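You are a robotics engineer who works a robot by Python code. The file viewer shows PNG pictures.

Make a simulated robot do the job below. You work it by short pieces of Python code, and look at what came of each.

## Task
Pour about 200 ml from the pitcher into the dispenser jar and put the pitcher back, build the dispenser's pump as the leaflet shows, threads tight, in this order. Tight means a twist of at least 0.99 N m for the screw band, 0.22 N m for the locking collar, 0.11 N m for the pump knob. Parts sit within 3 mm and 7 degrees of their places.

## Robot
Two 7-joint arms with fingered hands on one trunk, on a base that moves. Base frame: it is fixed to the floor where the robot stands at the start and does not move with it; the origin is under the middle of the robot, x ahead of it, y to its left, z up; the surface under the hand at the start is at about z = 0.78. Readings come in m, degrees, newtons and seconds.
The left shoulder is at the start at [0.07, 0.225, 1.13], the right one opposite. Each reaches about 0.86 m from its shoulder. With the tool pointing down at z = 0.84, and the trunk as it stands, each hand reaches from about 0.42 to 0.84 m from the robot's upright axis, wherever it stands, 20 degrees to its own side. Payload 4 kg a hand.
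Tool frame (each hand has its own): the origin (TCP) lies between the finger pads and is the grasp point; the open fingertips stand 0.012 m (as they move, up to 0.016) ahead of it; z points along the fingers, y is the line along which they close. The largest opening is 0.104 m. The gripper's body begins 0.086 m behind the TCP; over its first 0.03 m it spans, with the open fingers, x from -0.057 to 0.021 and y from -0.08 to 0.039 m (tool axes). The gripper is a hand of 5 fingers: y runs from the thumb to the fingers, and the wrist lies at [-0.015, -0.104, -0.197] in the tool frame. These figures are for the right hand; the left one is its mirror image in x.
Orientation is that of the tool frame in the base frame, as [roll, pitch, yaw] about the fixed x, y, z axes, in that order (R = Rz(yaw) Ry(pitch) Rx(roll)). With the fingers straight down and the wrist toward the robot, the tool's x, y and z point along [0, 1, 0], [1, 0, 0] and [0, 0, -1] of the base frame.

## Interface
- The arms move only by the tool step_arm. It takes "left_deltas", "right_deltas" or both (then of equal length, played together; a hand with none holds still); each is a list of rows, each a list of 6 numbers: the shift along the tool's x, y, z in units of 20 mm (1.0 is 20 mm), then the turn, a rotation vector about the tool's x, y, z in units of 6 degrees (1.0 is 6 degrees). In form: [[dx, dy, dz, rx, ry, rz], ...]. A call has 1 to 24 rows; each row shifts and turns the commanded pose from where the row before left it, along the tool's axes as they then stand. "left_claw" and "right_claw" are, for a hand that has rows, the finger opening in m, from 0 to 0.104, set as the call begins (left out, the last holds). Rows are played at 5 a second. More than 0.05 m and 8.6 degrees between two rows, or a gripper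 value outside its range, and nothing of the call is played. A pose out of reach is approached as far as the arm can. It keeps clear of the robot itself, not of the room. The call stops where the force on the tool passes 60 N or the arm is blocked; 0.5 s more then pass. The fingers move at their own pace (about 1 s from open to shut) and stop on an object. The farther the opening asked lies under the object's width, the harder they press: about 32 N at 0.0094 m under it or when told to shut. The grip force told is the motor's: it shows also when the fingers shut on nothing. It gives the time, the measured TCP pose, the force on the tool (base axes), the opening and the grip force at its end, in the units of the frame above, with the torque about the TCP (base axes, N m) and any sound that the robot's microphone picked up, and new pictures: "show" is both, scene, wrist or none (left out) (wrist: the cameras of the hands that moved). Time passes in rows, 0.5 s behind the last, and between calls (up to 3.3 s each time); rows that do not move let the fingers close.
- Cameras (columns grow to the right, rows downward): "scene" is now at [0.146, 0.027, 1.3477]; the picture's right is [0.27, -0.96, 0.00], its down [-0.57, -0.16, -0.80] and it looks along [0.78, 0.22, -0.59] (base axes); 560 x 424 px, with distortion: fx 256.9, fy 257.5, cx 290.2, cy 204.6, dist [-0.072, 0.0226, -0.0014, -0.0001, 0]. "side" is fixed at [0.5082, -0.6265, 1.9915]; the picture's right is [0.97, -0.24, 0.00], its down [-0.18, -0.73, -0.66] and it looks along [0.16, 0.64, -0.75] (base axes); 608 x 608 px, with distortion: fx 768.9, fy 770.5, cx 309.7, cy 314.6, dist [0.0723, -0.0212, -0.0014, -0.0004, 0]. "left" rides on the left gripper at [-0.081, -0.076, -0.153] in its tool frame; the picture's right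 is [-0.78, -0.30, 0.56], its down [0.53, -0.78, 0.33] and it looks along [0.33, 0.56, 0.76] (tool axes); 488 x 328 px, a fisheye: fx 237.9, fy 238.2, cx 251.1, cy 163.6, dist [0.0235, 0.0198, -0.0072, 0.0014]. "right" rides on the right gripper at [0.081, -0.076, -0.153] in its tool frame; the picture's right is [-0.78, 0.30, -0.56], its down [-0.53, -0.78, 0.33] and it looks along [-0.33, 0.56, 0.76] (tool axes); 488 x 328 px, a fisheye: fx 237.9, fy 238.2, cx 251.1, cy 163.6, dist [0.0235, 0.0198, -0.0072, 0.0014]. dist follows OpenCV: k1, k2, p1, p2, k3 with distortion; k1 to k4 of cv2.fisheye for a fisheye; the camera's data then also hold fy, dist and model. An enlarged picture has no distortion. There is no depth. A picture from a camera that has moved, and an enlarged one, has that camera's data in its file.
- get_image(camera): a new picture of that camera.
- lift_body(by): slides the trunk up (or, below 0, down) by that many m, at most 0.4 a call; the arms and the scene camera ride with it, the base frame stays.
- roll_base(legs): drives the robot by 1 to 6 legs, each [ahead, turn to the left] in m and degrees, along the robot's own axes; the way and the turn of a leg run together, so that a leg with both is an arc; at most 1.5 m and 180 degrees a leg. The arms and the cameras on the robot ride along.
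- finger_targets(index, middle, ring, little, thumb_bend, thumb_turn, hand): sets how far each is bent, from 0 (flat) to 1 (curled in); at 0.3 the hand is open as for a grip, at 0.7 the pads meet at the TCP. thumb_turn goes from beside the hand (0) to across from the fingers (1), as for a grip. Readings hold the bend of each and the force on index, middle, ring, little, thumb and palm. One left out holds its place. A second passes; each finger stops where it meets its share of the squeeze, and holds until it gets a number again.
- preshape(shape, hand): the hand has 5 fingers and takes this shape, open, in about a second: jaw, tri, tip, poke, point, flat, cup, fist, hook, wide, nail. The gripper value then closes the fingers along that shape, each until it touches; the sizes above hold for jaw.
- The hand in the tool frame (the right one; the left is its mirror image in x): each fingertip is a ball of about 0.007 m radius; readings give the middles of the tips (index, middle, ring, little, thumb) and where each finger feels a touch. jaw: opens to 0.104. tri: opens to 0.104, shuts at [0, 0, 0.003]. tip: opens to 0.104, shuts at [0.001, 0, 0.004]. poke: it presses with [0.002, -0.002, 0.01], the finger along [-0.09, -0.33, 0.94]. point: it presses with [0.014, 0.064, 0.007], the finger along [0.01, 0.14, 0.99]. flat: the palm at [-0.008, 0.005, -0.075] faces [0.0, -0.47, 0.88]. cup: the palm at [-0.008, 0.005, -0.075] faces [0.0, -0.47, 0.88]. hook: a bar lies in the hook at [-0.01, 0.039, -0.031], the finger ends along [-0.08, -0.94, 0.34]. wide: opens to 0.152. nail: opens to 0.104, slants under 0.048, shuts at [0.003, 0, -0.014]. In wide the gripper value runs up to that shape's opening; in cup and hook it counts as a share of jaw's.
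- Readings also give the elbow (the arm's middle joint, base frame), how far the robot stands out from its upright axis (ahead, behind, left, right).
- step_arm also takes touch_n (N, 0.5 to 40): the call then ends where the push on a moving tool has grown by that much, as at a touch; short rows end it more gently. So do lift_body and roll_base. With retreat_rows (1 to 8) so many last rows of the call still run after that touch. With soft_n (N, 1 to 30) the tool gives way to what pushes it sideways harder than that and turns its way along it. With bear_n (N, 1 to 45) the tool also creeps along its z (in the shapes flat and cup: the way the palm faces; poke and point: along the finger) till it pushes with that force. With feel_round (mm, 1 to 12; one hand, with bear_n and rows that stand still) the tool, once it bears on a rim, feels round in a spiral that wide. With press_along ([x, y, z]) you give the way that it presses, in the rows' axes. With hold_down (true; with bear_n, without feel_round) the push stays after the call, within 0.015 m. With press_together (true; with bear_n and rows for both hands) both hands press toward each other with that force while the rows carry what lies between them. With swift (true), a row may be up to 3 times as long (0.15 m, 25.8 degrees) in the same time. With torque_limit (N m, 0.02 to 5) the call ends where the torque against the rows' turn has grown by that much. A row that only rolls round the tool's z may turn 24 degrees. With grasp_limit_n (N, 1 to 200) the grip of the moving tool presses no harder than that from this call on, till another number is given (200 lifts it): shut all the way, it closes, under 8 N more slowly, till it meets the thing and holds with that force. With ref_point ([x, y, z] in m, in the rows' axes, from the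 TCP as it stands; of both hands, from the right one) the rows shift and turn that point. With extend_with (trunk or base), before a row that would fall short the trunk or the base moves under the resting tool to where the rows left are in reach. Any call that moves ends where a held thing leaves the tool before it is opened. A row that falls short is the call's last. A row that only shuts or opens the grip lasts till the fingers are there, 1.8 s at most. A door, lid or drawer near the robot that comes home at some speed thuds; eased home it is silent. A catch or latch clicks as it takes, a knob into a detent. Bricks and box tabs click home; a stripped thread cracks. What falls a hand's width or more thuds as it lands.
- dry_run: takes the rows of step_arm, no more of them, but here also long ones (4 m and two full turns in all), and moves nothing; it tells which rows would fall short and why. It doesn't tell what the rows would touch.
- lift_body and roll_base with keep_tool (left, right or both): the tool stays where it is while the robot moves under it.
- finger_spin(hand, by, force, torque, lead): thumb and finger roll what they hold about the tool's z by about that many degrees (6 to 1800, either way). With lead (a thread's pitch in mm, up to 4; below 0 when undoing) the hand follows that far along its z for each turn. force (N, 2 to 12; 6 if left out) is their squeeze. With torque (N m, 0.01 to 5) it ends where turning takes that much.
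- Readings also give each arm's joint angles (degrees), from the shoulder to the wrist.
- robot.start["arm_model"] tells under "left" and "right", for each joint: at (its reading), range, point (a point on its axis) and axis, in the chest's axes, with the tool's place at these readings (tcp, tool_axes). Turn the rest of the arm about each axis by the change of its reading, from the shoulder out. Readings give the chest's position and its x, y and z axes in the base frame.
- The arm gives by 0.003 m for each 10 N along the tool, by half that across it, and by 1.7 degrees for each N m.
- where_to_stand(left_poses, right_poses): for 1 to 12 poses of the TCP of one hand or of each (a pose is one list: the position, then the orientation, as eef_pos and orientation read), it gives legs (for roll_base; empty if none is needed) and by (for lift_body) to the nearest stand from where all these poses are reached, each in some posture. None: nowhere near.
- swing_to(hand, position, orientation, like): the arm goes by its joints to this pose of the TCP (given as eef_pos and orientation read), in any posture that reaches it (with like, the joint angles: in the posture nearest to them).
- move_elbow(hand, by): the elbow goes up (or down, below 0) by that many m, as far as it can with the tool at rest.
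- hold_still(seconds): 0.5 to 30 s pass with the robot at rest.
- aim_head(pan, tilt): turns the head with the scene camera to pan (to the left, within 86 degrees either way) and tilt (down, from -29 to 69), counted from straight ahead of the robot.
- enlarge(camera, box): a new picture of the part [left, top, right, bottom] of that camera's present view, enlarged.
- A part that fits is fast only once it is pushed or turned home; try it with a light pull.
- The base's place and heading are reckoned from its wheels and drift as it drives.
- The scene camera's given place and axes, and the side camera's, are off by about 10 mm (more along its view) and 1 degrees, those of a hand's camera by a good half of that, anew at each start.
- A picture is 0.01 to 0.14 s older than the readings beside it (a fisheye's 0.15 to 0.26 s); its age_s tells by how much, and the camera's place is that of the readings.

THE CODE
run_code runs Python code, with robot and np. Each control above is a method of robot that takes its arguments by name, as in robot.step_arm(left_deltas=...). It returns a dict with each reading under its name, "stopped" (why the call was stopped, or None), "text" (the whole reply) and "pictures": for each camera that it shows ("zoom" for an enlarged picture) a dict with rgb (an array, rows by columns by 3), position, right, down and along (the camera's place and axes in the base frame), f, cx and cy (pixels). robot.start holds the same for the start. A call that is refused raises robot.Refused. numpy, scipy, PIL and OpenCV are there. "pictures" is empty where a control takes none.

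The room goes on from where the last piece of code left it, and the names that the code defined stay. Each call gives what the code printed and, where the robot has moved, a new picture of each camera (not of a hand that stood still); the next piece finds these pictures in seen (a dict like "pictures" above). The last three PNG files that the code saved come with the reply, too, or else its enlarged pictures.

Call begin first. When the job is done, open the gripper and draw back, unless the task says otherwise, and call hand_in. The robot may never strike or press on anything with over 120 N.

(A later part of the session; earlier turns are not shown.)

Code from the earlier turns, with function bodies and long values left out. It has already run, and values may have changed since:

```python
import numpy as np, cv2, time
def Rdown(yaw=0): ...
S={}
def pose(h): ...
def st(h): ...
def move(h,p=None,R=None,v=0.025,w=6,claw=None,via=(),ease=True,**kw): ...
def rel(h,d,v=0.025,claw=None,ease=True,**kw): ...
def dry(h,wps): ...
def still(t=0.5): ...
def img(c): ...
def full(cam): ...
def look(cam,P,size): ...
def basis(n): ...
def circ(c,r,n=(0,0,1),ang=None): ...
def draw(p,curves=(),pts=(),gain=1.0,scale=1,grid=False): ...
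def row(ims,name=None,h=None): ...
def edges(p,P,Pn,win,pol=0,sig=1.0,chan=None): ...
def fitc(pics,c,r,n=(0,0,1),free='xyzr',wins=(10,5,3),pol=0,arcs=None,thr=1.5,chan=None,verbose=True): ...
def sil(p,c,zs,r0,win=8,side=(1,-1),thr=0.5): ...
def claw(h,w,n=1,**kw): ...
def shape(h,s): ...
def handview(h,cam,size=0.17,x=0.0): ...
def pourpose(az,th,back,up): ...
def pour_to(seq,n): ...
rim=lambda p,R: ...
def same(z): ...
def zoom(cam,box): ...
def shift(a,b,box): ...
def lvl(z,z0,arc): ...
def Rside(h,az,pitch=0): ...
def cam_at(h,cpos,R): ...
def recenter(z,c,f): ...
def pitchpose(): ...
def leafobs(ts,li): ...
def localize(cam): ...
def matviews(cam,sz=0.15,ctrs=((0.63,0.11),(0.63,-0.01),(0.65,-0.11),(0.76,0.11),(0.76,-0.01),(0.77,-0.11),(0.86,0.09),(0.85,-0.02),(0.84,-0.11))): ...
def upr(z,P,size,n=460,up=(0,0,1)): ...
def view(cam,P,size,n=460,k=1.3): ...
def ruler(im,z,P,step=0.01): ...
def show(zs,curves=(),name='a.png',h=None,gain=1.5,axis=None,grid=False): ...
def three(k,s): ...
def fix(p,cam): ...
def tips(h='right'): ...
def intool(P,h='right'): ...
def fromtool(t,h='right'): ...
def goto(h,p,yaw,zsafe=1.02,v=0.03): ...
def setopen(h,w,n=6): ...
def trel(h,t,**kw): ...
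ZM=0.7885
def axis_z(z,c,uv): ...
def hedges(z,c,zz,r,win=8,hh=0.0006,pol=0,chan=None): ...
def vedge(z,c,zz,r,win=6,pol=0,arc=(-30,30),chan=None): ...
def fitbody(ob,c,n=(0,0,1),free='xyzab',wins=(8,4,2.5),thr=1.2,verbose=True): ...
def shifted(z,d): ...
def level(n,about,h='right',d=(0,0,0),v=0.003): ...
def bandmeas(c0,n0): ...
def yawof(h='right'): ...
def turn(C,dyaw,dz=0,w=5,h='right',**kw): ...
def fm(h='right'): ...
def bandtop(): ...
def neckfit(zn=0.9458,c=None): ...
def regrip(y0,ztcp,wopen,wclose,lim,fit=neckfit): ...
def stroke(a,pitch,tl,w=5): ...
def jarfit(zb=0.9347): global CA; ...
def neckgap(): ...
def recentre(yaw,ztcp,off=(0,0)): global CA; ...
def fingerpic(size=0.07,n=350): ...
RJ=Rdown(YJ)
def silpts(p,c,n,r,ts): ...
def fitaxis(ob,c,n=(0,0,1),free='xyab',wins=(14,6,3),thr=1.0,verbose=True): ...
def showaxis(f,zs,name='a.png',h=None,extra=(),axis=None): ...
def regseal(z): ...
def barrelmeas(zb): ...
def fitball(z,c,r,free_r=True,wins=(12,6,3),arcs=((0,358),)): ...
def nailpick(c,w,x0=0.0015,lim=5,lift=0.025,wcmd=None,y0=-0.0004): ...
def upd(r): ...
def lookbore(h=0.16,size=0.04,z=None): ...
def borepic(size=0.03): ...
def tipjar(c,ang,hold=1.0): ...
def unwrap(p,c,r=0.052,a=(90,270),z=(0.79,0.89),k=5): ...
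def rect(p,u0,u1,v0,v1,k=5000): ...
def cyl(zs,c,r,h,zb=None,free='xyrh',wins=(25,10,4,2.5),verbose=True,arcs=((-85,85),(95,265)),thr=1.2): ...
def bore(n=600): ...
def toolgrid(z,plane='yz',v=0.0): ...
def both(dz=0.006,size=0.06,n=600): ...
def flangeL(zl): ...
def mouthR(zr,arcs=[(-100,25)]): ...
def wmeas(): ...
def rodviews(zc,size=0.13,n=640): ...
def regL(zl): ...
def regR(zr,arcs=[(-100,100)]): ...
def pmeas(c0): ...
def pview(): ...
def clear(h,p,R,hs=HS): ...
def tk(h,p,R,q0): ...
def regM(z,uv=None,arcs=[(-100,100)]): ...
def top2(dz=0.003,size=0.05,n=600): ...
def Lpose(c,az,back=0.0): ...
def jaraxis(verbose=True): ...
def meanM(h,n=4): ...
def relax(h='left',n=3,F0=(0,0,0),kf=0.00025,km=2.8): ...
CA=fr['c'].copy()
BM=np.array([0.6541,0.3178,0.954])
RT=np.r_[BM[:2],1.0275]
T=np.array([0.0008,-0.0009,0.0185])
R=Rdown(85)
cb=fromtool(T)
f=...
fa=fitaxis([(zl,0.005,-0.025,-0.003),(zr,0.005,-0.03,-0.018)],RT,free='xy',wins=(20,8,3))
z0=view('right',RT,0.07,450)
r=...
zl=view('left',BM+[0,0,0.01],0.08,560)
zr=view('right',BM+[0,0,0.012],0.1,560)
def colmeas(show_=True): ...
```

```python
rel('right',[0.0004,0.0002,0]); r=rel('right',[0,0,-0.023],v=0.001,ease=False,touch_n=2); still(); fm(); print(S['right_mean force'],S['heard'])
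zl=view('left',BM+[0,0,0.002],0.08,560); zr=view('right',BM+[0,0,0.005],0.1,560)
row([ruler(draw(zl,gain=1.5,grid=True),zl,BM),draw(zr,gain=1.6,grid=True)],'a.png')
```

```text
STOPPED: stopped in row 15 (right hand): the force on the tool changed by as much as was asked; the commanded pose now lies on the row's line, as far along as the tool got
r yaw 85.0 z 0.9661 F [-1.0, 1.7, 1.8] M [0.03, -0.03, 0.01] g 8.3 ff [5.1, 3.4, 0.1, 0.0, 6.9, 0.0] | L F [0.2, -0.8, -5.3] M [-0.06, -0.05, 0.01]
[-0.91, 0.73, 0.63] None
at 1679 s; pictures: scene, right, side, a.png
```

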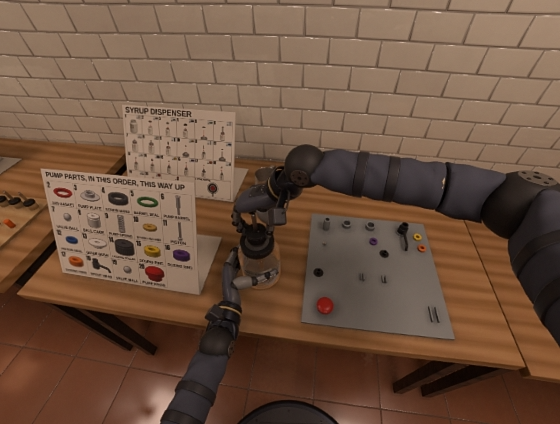

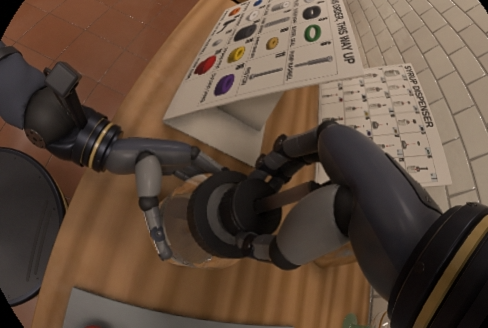

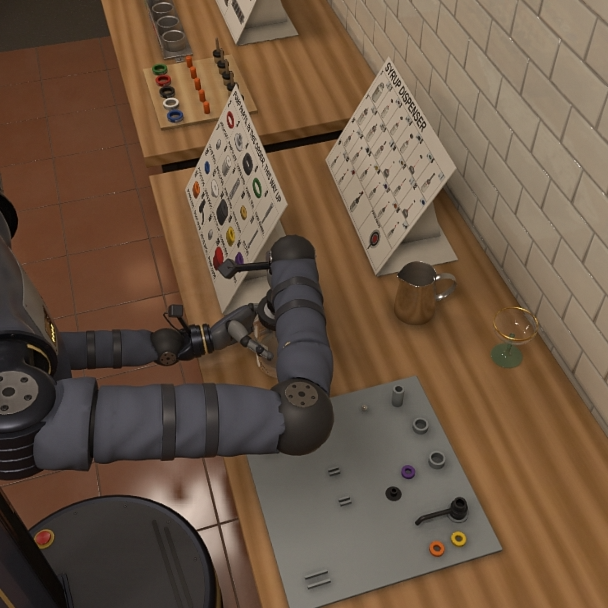

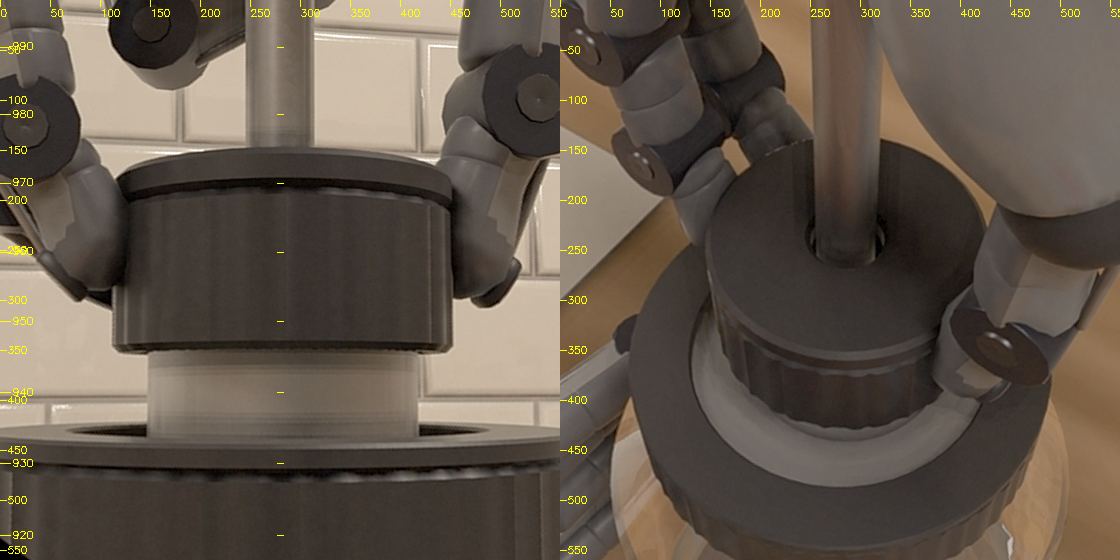

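```python
rel('left',[0,0,-0.002]); rel('right',[0,0,-0.0006]); still(); fm()
def colh(save_=None):
    zl=view('left',BM+[0,0,-0.003],0.09,560)
    o,r,l=hedges(zl,BM,0.927,0.0412,win=16); c=BM+o*l
    zb=vedge(zl,c,0.9308,0.0412,win=14,arc=(-20,20),pol=0)
    return zl
def coltop(z0):
    zl=view('left',BM+[0,0,0.003],0.08,560)
    zt=vedge(zl,BM,z0,0.0235,win=16,arc=(40,70),pol=0); zt2=vedge(zl,BM,z0,0.0235,win=16,arc=(-70,-40),pol=0)
    return zt,zt2,zl
ims=[view('left',BM+[0,0,0.002],0.08,480)]
r=turn(fromtool(T),-80,dz=-0.003*80/360,w=5,torque_limit=0.12); still(); fm(); print(S['right_mean force'],S['heard'])
ims.append(view('left',BM+[0,0,0.002],0.08,480)); show(ims,axis=BM,grid=True)
```

```text
r yaw 85.1 z 0.9638 F [-0.2, 1.8, 3.0] M [0.0, 0.04, 0.01] g 11.8 ff [6.4, 5.1, 0.0, 0.1, 10.4, 0.1] | L F [0.7, 0.0, -1.1] M [-0.01, -0.02, 0.03]
r yaw 5.0 z 0.9635 F [-0.6, -2.1, 0.4] M [-0.02, -0.02, 0.04] g 11.5 ff [6.3, 5.0, 0.1, 0.0, 11.8, 0.0] | L F [0.0, 1.0, 0.7] M [0.0, -0.01, -0.07]
[-0.3, -2.07, 0.28] None
at 1685 s; pictures: scene, right, side, a.png
```

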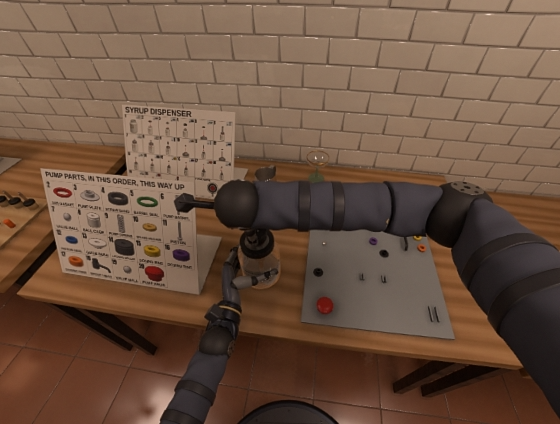

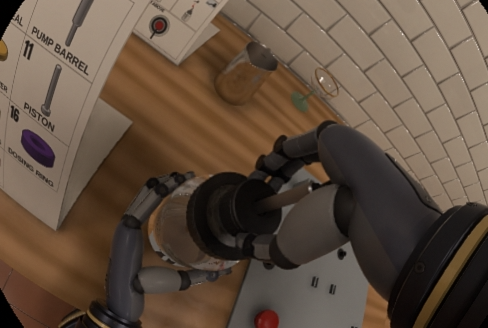

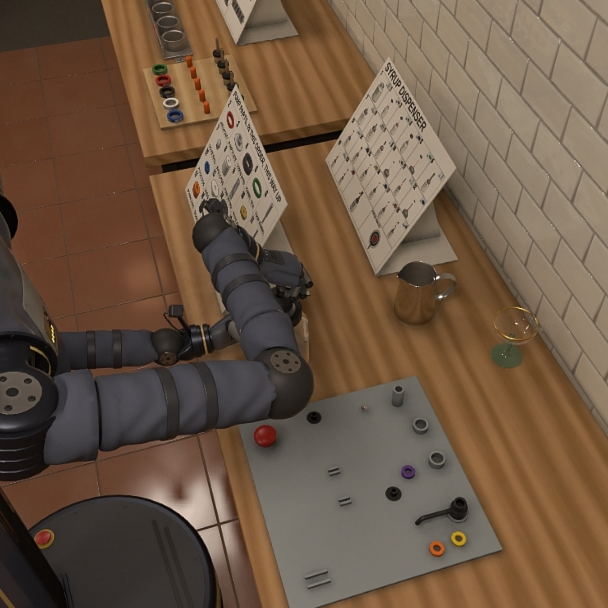

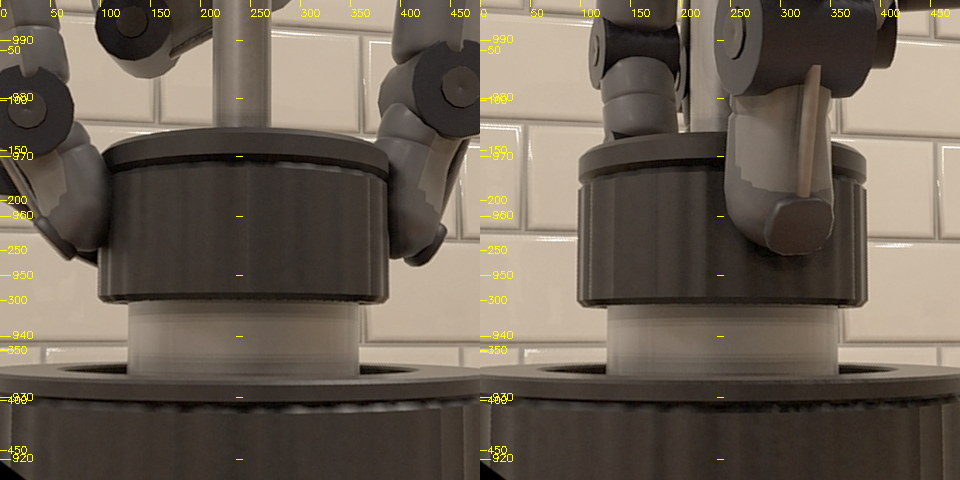

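```python
CT=np.array([0.0008,-0.0009,0])
def cstroke(y0=93,a=88,tl=0.12,pitch=0.004,wopen=0.06,wclose=0.03,lim=12,dz=0.0,w=6):
    claw('right',wopen,3)
    C=fromtool(CT); turn(C,y0-yawof(),dz=dz,w=8.4)
    claw('right',wclose,6,grasp_limit_n=lim); still(); F=np.array(S['right_mean force'])
    if np.hypot(*F[:2])>1.5: rel('right',np.r_[0.00015*F[:2],0])
    y1=yawof(); r=turn(fromtool(CT),-a,dz=-pitch*a/360,w=w,torque_limit=tl); print('  start F',F,'turned %.0f'%(y1-yawof()),end=' | '); fm(); return r
ims=[]
for i in range(4):
    r=cstroke(dz=0.0004 if i<3 else 0)
    ims.append(view('left',BM+[0,0,0.002],0.08,360))
    if r['stopped']: break
print(S['right_joint angles'],S['right_elbow']); show(ims,axis=BM)
```

```text
start F [ 0.54  0.39 -0.04] turned 88 | r yaw 4.8 z 0.9621 F [-3.2, -2.8, 2.2] M [-0.04, 0.04, 0.05] g 11.7 ff [5.2, 4.8, 0.0, 0.0, 13.2, 0.0] | L F [0.5, 1.5, -1.5] M [-0.05, -0.03, -0.07]
  start F [ 1.23  1.05 -0.23] turned 88 | r yaw 5.1 z 0.9607 F [-2.4, -0.4, 1.3] M [0.01, 0.08, 0.05] g 12.3 ff [6.2, 4.2, 0.0, 0.0, 12.5, 0.1] | L F [1.8, 1.1, -1.2] M [-0.06, 0.0, -0.1]
  start F [0.44 1.83 0.12] turned 88 | r yaw 4.7 z 0.9591 F [-3.8, -2.5, 0.0] M [0.01, 0.04, 0.08] g 12.3 ff [5.3, 4.4, 0.1, 0.1, 12.6, 0.1] | L F [1.0, 1.1, -1.2] M [-0.05, 0.03, -0.02]
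  start F [0.02 0.94 0.93] turned 88 | r yaw 4.9 z 0.9591 F [-3.9, -1.2, 1.2] M [-0.05, 0.11, 0.05] g 11.6 ff [5.3, 4.1, 0.0, 0.0, 13.2, 0.0] | L F [3.8, 0.5, -0.4] M [-0.06, 0.02, -0.08]
[79.6, 5.4, -96.5, 96.8, 40.9, -90.1, 99.7] [0.6, -0.0166, 1.1901]
at 1728 s; pictures: scene, right, side, a.png
```

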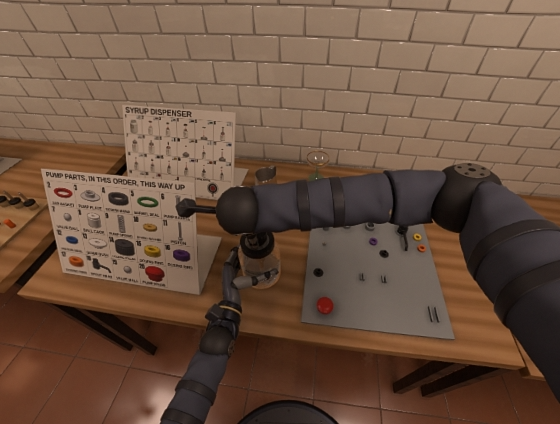

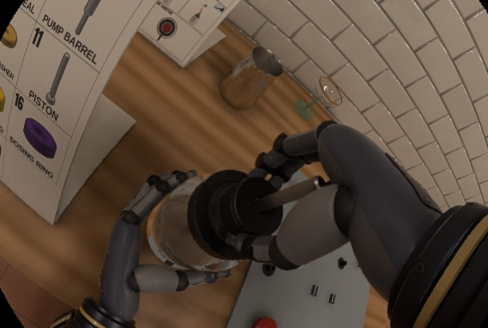

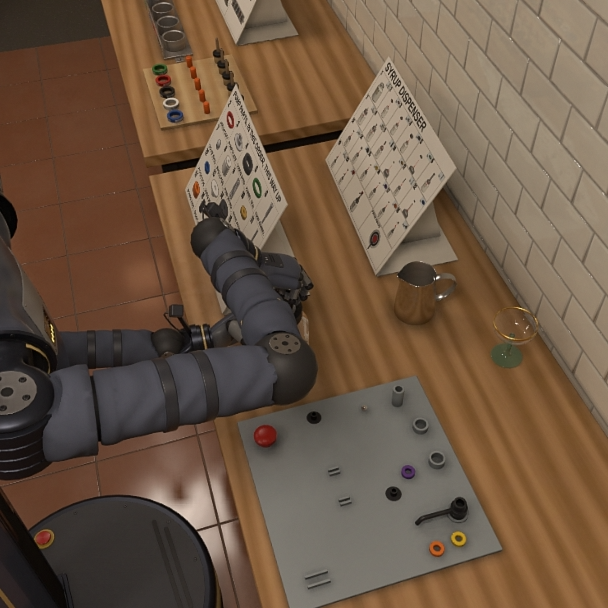

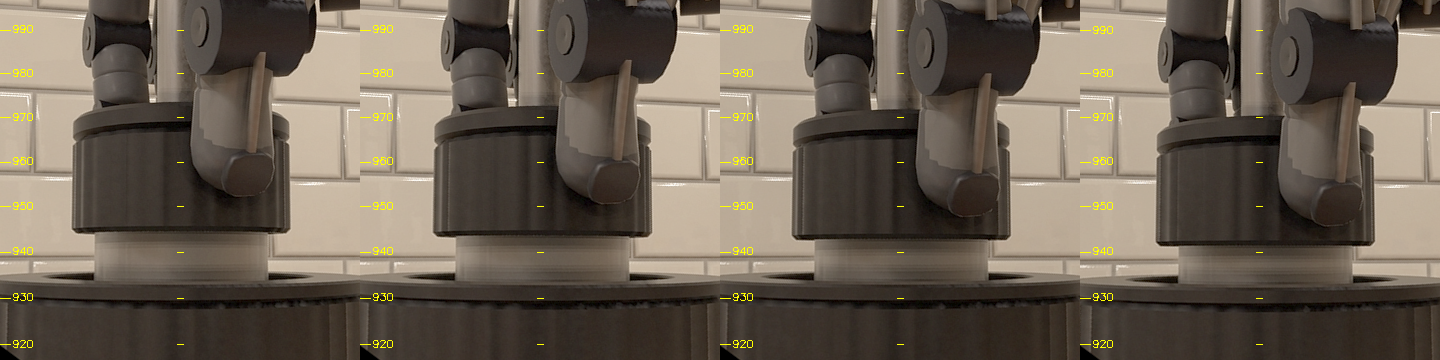

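```python
claw('right',0.06,3); upd(robot.move_elbow(hand='right',by=-0.06)); print(S['right_elbow'])
ims=[]
for i in range(5):
    r=cstroke(dz=0.0028 if i==0 else 0.0002,pitch=0.003)
    ims.append(view('left',BM+[0,0,0.002],0.08,300))
    if r['stopped']: break
print(S['right_joint angles'],S['right_elbow']); show(ims,axis=BM)
```

```text
[0.5821, -0.0182, 1.1371]
  start F [-0.55  2.34 -0.08] turned 88 | r yaw 5.0 z 0.9605 F [-4.2, -2.0, -0.2] M [-0.03, 0.01, 0.06] g 12.0 ff [5.2, 4.5, 0.0, 0.0, 12.7, 0.0] | L F [2.4, 1.7, 1.1] M [-0.08, 0.04, -0.05]
  start F [-0.09  1.67 -0.1 ] turned 88 | r yaw 4.9 z 0.9605 F [-3.4, -2.1, 0.1] M [0.02, 0.04, 0.02] g 11.5 ff [4.9, 3.9, 0.1, 0.1, 12.4, 0.0] | L F [1.3, 0.9, 1.2] M [-0.14, 0.08, -0.03]
  start F [0.37 0.44 0.26] turned 88 | r yaw 5.1 z 0.9593 F [-3.5, -2.1, 0.3] M [-0.01, 0.06, 0.03] g 11.7 ff [4.9, 2.8, 0.0, 0.0, 12.4, 0.0] | L F [1.9, 1.5, 0.5] M [-0.08, 0.01, -0.04]
  start F [ 0.03  2.89 -0.37] turned 88 | r yaw 4.7 z 0.9602 F [-4.1, -1.9, 0.7] M [-0.02, 0.03, 0.03] g 11.8 ff [4.5, 4.2, 0.0, 0.0, 12.9, 0.0] | L F [2.2, 1.4, 1.6] M [-0.1, 0.08, -0.05]
  start F [0.47 2.28 0.09] turned 88 | r yaw 4.9 z 0.9605 F [-4.0, -2.1, 0.6] M [-0.01, -0.04, 0.04] g 11.9 ff [5.3, 4.1, 0.0, 0.0, 12.0, 0.0] | L F [2.2, 0.5, -2.2] M [-0.07, 0.03, -0.05]
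[76.9, 6.3, -93.5, 96.3, 40.2, -90.5, 97.3] [0.5949, -0.0231, 1.1798]
at 1785 s; pictures: scene, side, a.png
```

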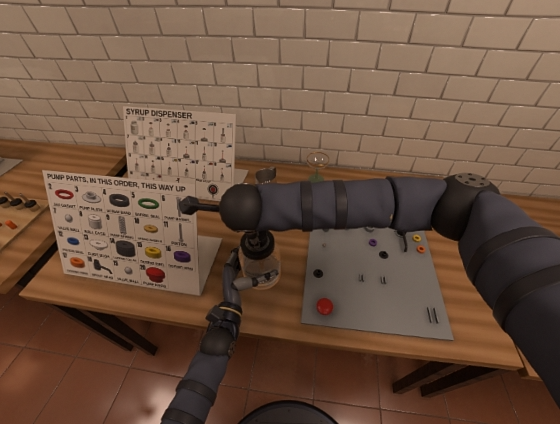

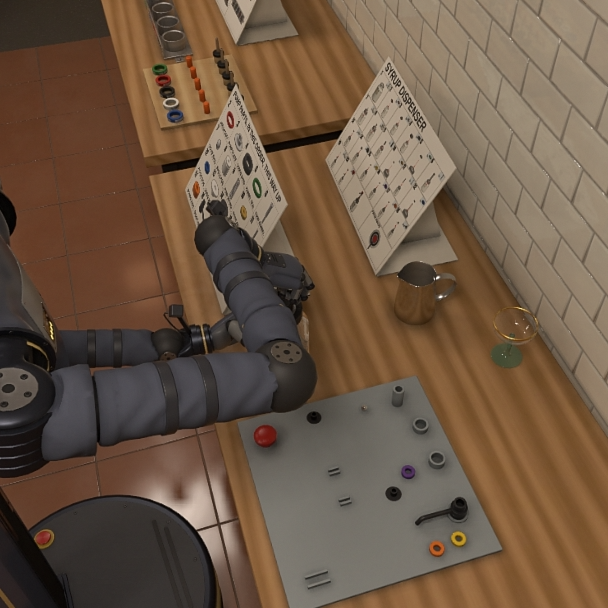

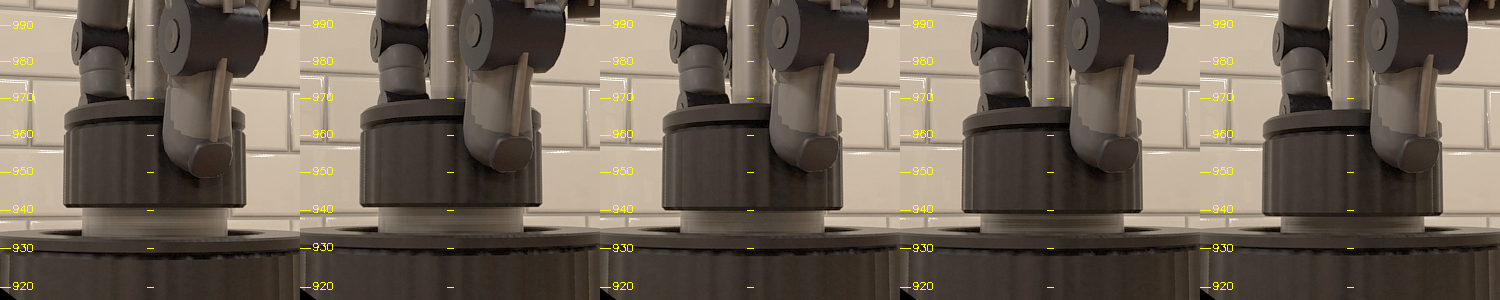

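```python
ims=[]; S['heard']=None
for i in range(6):
    r=cstroke(dz=-0.002 if i==0 else 0.0,pitch=0.003,w=4,tl=0.10)
    ims.append(view('left',BM+[0,0,0.002],0.08,300))
    if r['stopped']: break
print(meanM('right'),S['heard']); show(ims,axis=BM)
```

```text
start F [ 0.64  2.98 -0.23] turned 88 | r yaw 5.0 z 0.9578 F [-3.1, -0.1, -0.4] M [0.05, -0.05, 0.05] g 12.4 ff [5.8, 3.6, 0.0, 0.1, 12.1, 0.1] | L F [2.6, 0.0, -0.1] M [-0.04, 0.03, -0.04]
  start F [ 0.29  3.54 -0.12] turned 88 | r yaw 4.9 z 0.9583 F [-4.8, -0.8, -0.4] M [-0.02, 0.03, 0.08] g 11.6 ff [4.0, 2.7, 0.0, 0.1, 12.2, 0.0] | L F [3.9, 1.4, 0.2] M [-0.09, 0.07, -0.05]
STOPPED: stopped in row 5 (right hand): the torque grew by the amount asked; the commanded pose is now the measured one
  start F [0.05 3.13 0.18] turned 16 | r yaw 76.6 z 0.9583 F [-0.9, 0.8, 0.8] M [0.01, 0.02, 0.09] g 12.1 ff [6.4, 4.9, 0.0, 0.0, 10.4, 0.1] | L F [0.5, -0.4, -3.6] M [-0.05, -0.09, -0.13]
(array([0.4525, 0.8925, 0.9475]), array([-0.035,  0.02 ,  0.07 ])) None
at 1821 s; pictures: scene, right, side, a.png
```

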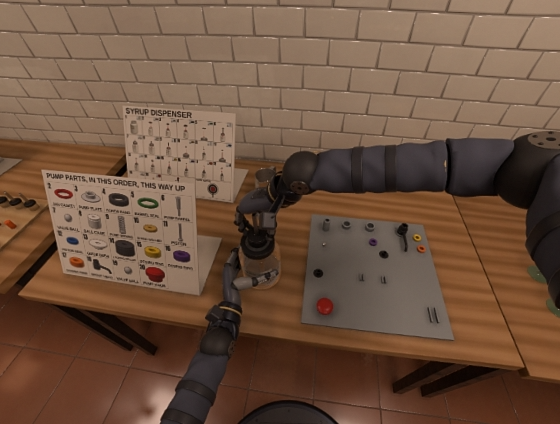

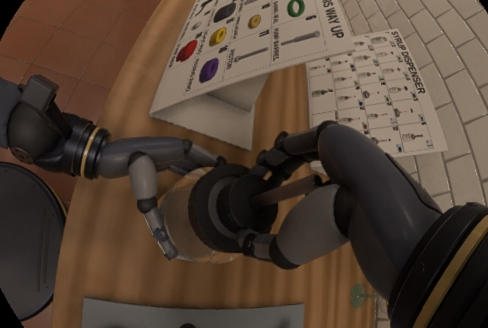

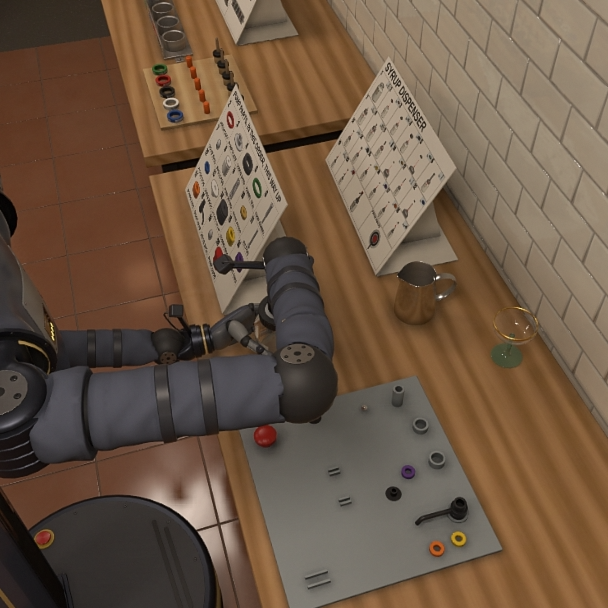

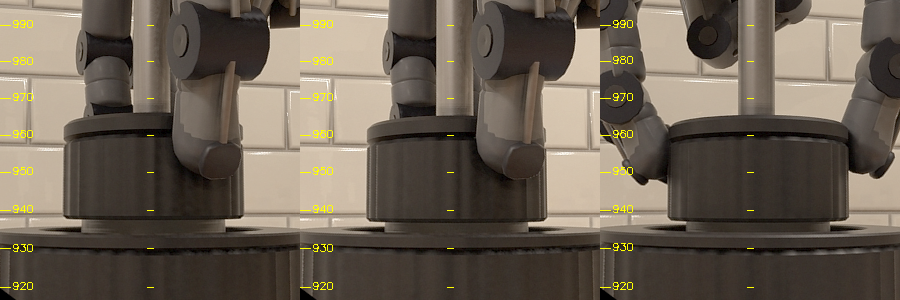

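```python
claw('right',0.03,4,grasp_limit_n=18); fm()
def tq(n=3):
    a=[]
    for i in range(n): still(); a.append((S['right_moment'][2],S['left_moment'][2]))
    return np.mean(a,0)
for i in range(22):
    r=turn(fromtool(CT),-2.5,dz=-0.00002,w=2.5); m=tq(2); print('yaw %.1f'%yawof(),np.round(m,3),S['right_finger forces'],S['right_wrist_force'],S['heard'])
    if m[0]>0.29 or r['stopped'] or yawof()<10: break
print(tq(6))
```

```text
r yaw 76.6 z 0.9583 F [1.6, 0.3, 0.6] M [-0.05, 0.02, 0.08] g 18.2 ff [9.6, 7.8, 0.0, 0.0, 17.1, 0.0] | L F [-1.4, -1.0, -5.1] M [-0.1, -0.05, -0.12]
yaw 74.3 [ 0.145 -0.11 ] [9.3, 8.2, 0.0, 0.0, 17.6, 0.0] [1.4, -0.2, 1.0] None
yaw 71.9 [ 0.165 -0.12 ] [9.1, 7.2, 0.0, 0.0, 18.3, 0.0] [0.7, -1.1, 1.7] None
yaw 69.6 [ 0.145 -0.12 ] [9.3, 8.2, 0.0, 0.0, 18.2, 0.0] [1.6, -1.7, 1.7] None
yaw 67.2 [ 0.185 -0.105] [9.0, 7.7, 0.1, 0.1, 18.7, 0.1] [-0.2, 0.0, 1.5] None
yaw 64.6 [ 0.21  -0.165] [8.9, 7.1, 0.0, 0.0, 19.2, 0.0] [-1.4, -2.0, 0.9] None
yaw 62.1 [ 0.26 -0.2 ] [9.0, 6.8, 0.0, 0.0, 19.2, 0.0] [-0.8, -1.2, 2.0] None
yaw 59.5 [ 0.25 -0.24] [9.6, 6.6, 0.0, 0.0, 18.6, 0.1] [0.5, -1.4, 1.8] None
yaw 56.9 [ 0.26 -0.22] [10.0, 6.9, 0.0, 0.0, 17.9, 0.1] [1.6, -0.1, 1.4] None
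yaw 54.6 [ 0.255 -0.255] [9.6, 6.3, 0.0, 0.0, 19.5, 0.0] [0.2, -3.7, 2.2] None
yaw 52.2 [ 0.31  -0.235] [9.7, 5.8, 0.0, 0.1, 19.2, 0.1] [-0.5, -2.3, 1.2] None
[ 0.3267 -0.2633]
at 1840 s; pictures: scene, right, side
```

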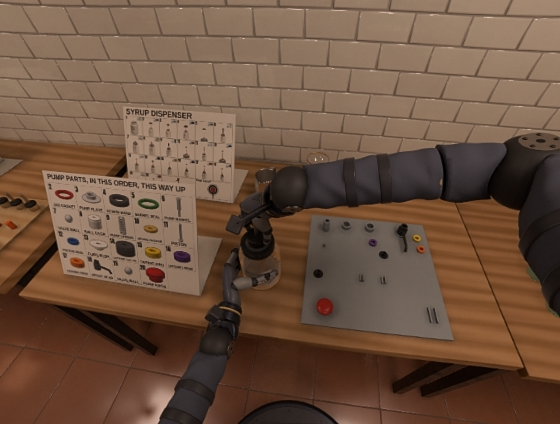

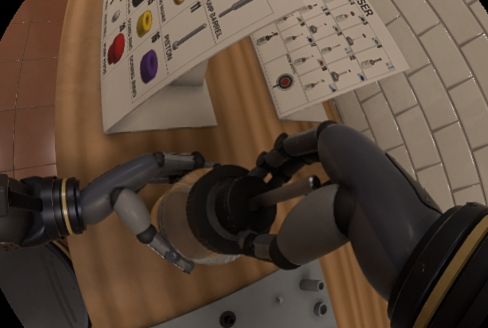

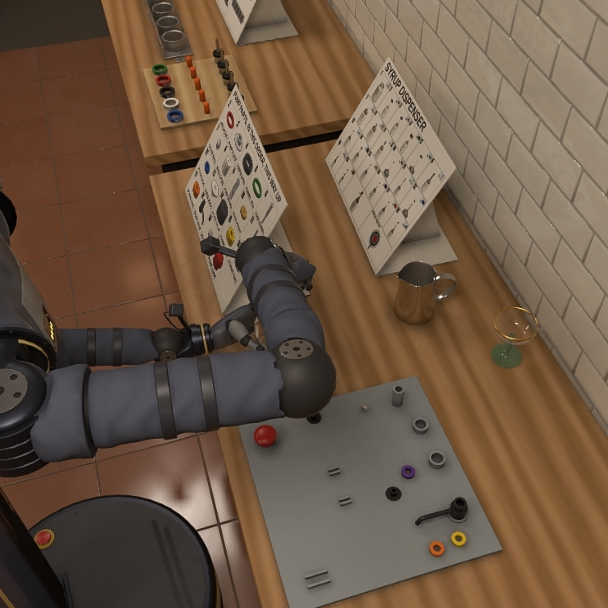

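```python
claw('right',0.064,6); rel('right',[0,0,0.092],v=0.01,touch_n=3); still(); print(tq(3))
upd(robot.move_elbow(hand='right',by=-0.07)); print(S['right_elbow'])
relax(n=2,F0=(0,0,0.5))
zl=view('left',BM+[0,0,0.03],0.12,560); zr=view('right',BM+[0,0,0.03],0.12,560)
fh=fitc(zr,np.r_[BM[:2],0.9605],0.024,free='xy',arcs=[(100,150),(210,260),(-80,80)],wins=(14,6,3))
show([zl,zr],[fh['P'][::3]],axis=BM,grid=True)
```

```text
[-0.0167 -0.0733]
[0.6081, -0.0834, 1.2291]
  F [-0.97 -0.01 -5.32] M [-0.13  -0.005 -0.05 ]
  F [ 1.36  0.24 -1.88] M [-0.055 -0.005 -0.035]
circle c [0.656  0.3158 0.9605] r 24.00 tilt [0. 0.] inl 95/104 med 0.24
at 1853 s; pictures: scene, right, side, a.png
```

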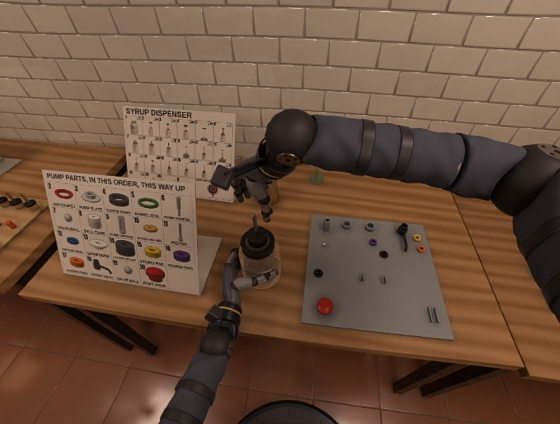

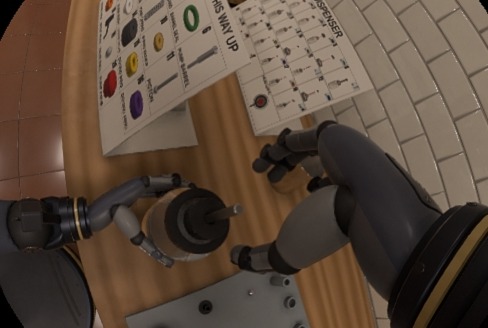

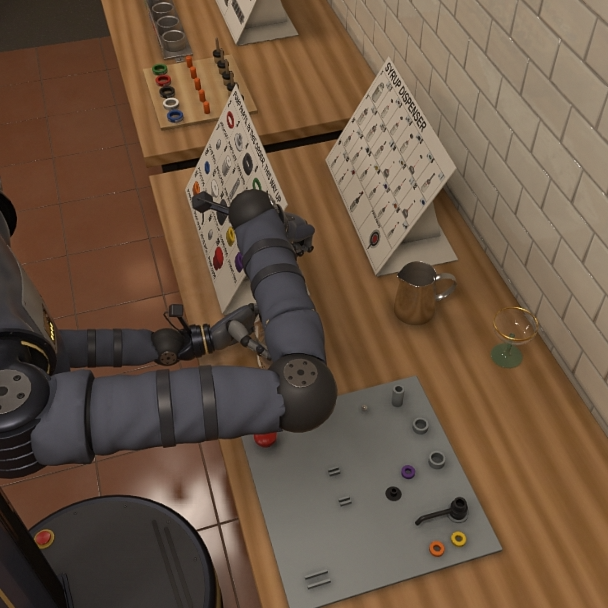

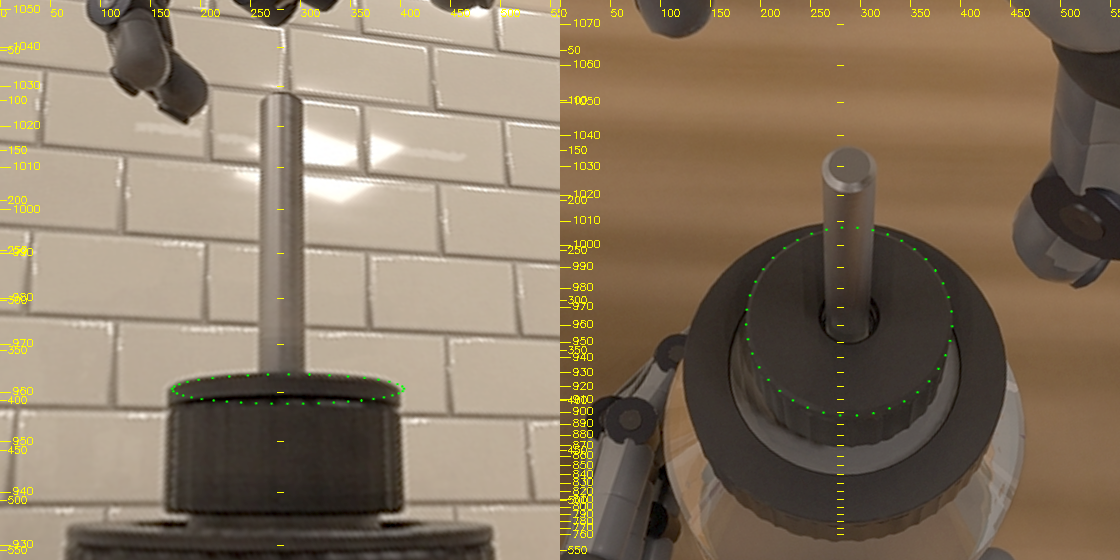

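```python
BM=np.array([0.6555,0.3163,0.954]); RT=np.r_[BM[:2],1.0275]; CA=np.array([0.6546,0.3168,0.9347])
cY=np.array([0.8568,-0.1282,ZM]); YEL=(1,1,-2)
shape('right','nail'); claw('right',0.034,5,grasp_limit_n=5)
R=Rdown(-30); wr=[([0.75,0.2,1.05],Rdown(40)),(np.r_[cY[:2],0.90],R),(np.r_[cY[:2],0.787],R)]
print(dry('right',wr))
move('right',np.r_[cY[:2],0.86]-R@[0.0035,0,0],R,via=wr[:2],v=0.03); rel('right',[0,0,-0.04],v=0.006,touch_n=2); still(); st('right')
z=view('right',cY,0.055,460); f=cyl(z,cY,0.012,0.007,zb=ZM+0.0006,free='xyrh',wins=(25,10,4),chan=YEL,pol=-1,arcs=((-85,85),(110,265))); print(intool(f['c']))
row([draw(z,f['P'],gain=1.5),draw(view('side',cY+[-0.01,0.01,0.02],0.16,460),gain=1.5),draw(view('scene',cY+[0,0.02,0.02],0.16,460),gain=1.5)],'a.png')
```

```text
every row is in reach
right fingertips at the last pose, as now bent (base frame): [[0.879, -0.139, 0.801], [0.85, -0.134, 0.834], [0.839, -0.147, 0.842], [0.832, -0.157, 0.849], [0.837, -0.114, 0.802]]
right pos [0.857, -0.1327, 0.8189] rpy [-179.9, 0.0, 60.4] F [-0.1, -0.3, 0.8] M [0.02, 0.02, -0.02] w 0.0345 g 0.0 ff [0.0, 0.0, 0.0, 0.0, 0.1, 0.0] q [61.3, 48.3, -86.0, 74.1, 35.5, -59.3, 86.3] t 1865.2
cyl xy [ 855.92 -128.12] r 11.98 h 6.77 zb 789.1 inl 148/163
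[ 0.0034 -0.0031  0.0298]
at 1865 s; pictures: scene, right, side, a.png
```

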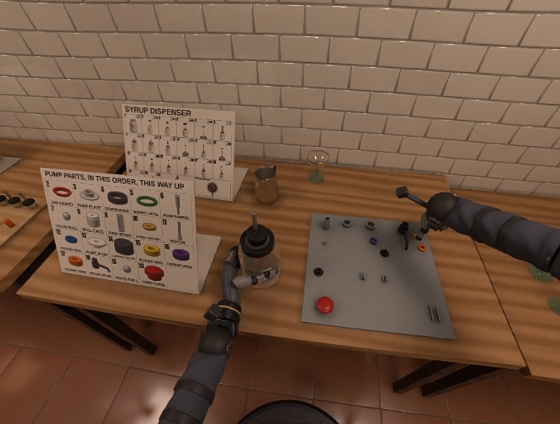

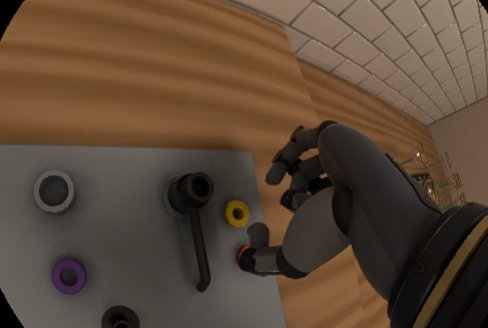

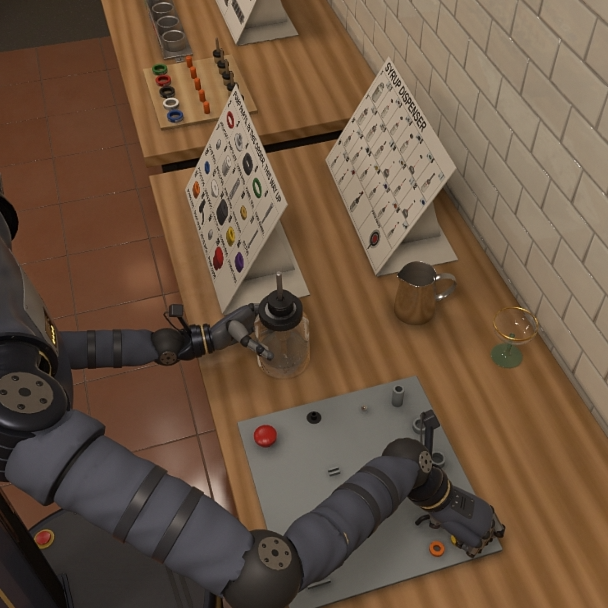

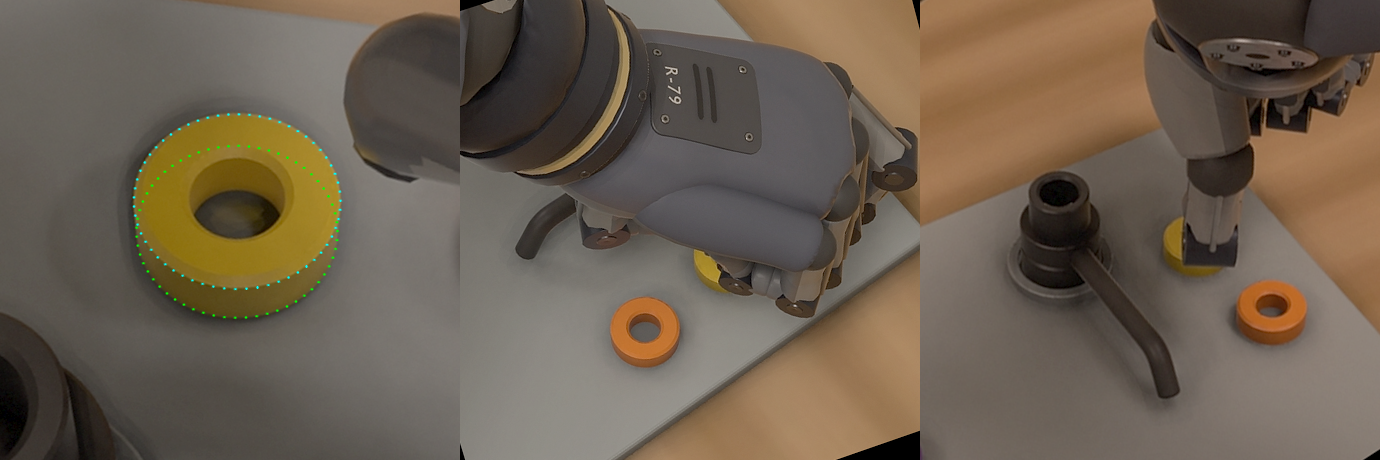

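```python
def ringpick(f,ch,x0=0.0035):
    d=intool(f['c']); trel('right',[d[0]-x0,d[1]+0.0004,0]); rel('right',[0,0,0.797-pose('right')[0][2]],v=0.005,touch_n=2); still()
    z=view('right',f['c'],0.055,460); f=cyl(z,f['c'],0.012,0.0068,zb=ZM+0.0006,free='xy',wins=(25,10,4),chan=ch,pol=-1,arcs=((-85,10),(130,265))); d=intool(f['c']); print(d)
    trel('right',[d[0]-x0,d[1]+0.0004,0]); r=rel('right',[0,0,0.7862-(f['c'][2]+d[2])],v=0.0015,ease=False,touch_n=1.5)
    claw('right',0.012,8,grasp_limit_n=5); st('right'); print(tips()[[0,4]].tolist(),S['right_touch'])
    rel('right',[0,0,0.02],v=0.003); still(); st('right'); print(tips()[[0,4]].tolist(),S['right_touch'])
    P=fromtool([x0,0,-0.006]); row([draw(z,f['P'],gain=1.5),draw(view('right',P,0.055,460),gain=1.5),draw(view('scene',P,0.12,460),gain=1.5)],'a.png')
ringpick(f,YEL)
```

```text
cyl xy [ 855.3  -127.21] r 12.00 h 6.80 zb 789.1 inl 59/116
[ 0.004  -0.001   0.0065]
right pos [0.8515, -0.1285, 0.7884] rpy [-179.9, -0.1, 60.4] F [-0.4, 0.7, 1.3] M [0.0, -0.03, 0.04] w 0.0166 g 4.8 ff [5.2, 0.0, 0.1, 0.1, 5.6, 0.0] q [59.4, 46.1, -87.9, 70.5, 33.9, -56.1, 88.7] t 1872.7
[[0.0034, 0.0155, -0.013], [0.0025, -0.0171, -0.0154]] [[0.0048, 0.0121, -0.0061], None, None, None, [0.0039, -0.0126, -0.0072]]
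right pos [0.8534, -0.1298, 0.8072] rpy [-179.9, 0.0, 60.4] F [0.0, -0.2, 0.8] M [0.0, -0.01, -0.02] w 0.0167 g 5.5 ff [4.9, 0.0, 0.1, 0.1, 5.1, 0.1] q [60.7, 47.7, -87.0, 73.4, 34.8, -58.4, 87.7] t 1875.1
[[0.0026, 0.0149, -0.0132], [0.0023, -0.018, -0.0138]] [[0.0052, 0.0108, -0.0067], None, None, None, [0.0026, -0.0125, -0.0069]]
at 1875 s; pictures: scene, right, side, a.png
```

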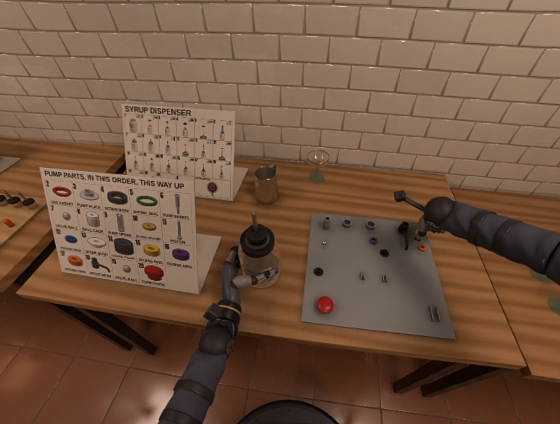

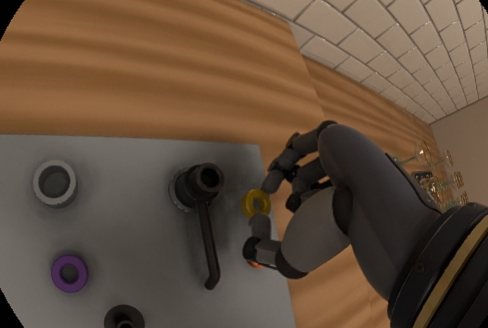

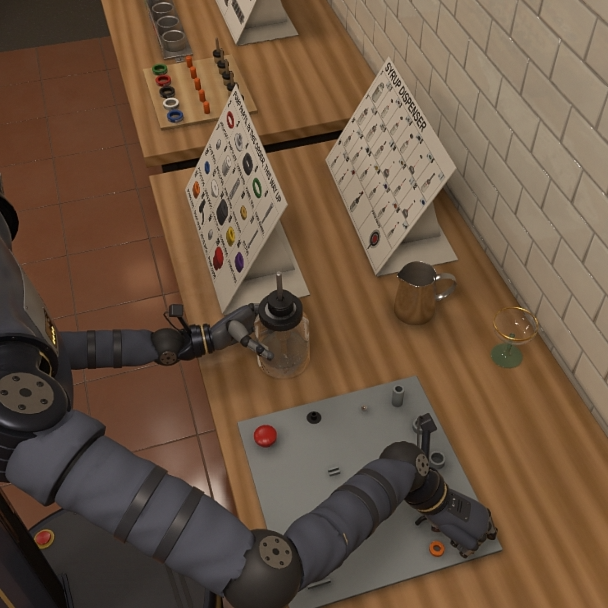

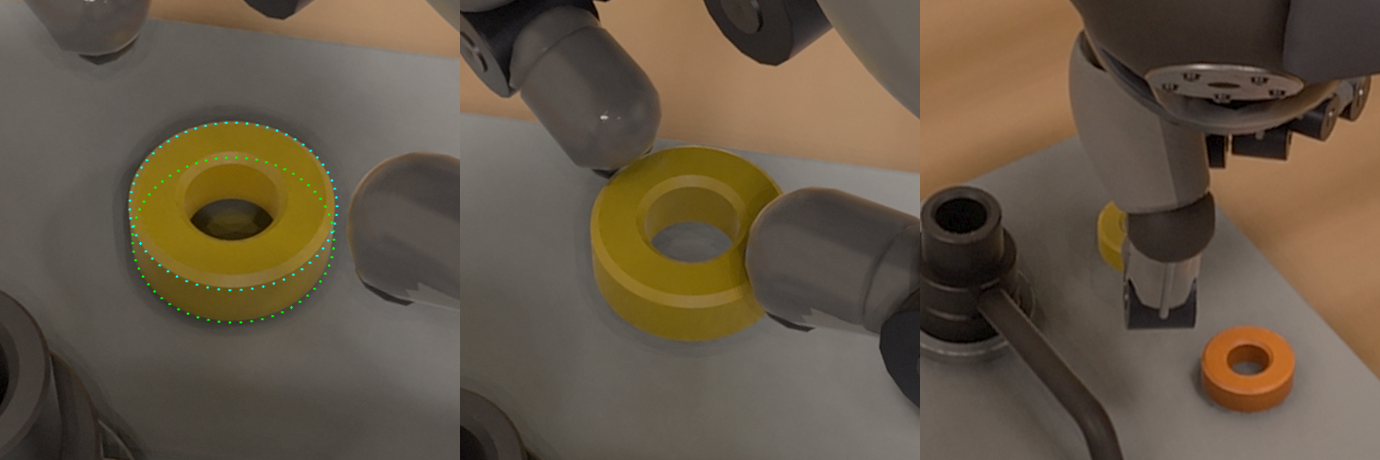

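```python
def ringhover(ch,T=np.array([0.0037,-0.001,-0.0008])):
    p,R=pose('right')
    move('right',RT+[0,0,0.005]-RJ@T,RJ,via=[(np.r_[p[:2],0.87],R),([0.76,0.14,1.045],RJ),(RT+[0,0,0.018]-RJ@T,RJ)],v=0.025); still(); st('right'); print(S['right_touch'])
    return ringmeas(ch,T)
def ringmeas(ch,T=np.array([0.0037,-0.001,-0.0008])):
    zl,zr=top2(0.005,0.06); cb=fromtool(T)
    f=fitbody([(zl,0.012,0.0074,[(-45,45)],-1,ch),(zl,0.012,0.0007,[(60,125),(235,300)],-1,ch),(zr,0.012,0.0074,[(150,200),(-120,-85)],-1,ch),(zr,0.012,0.0007,[(-85,15)],-1,ch)],cb,free='xyz',wins=(28,12,5,3))
    fa=fitaxis([(zl,0.005,-0.018,-0.004),(zr,0.005,-0.03,-0.014)],RT,free='xy',wins=(24,8,3))
    d=f['c']-fa['c']; print('ring-rod',d*1000)
    row([draw(z,[P[::2] for P in f['P']]+fa['P'](z),gain=1.5,grid=True) for z in (zl,zr)],'a.png'); return d
d=ringhover(YEL)
```

```text
right pos [0.6634, 0.3154, 1.0338] rpy [179.8, 0.2, 151.7] F [0.0, -0.8, 1.1] M [0.03, 0.0, 0.0] w 0.0167 g 4.5 ff [4.5, 0.0, 0.0, 0.0, 4.5, 0.1] q [86.6, 19.2, -88.4, 99.3, 67.1, -58.9, 33.8] t 1883.4
[[0.0044, 0.011, -0.007], None, None, None, [0.0027, -0.0129, -0.0074]]
body c [ 658.88  318.81 1034.64] tilt [0. 0.] res [(46, -0.1, 0.4), (14, -0.1, 1.0), (15, -0.8, 1.0), (12, -0.3, 1.4), (7, -0.3, 0.8)]
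axis c [ 660.67  315.86 1027.5 ] tilt [0. 0.] dr [0.1  0.13] res [(30, 0.2), (29, 0.2), (30, 0.0), (30, 0.0)]
ring-rod [-1.7895  2.9463  7.1406]
at 1883 s; pictures: scene, right, side, a.png
```

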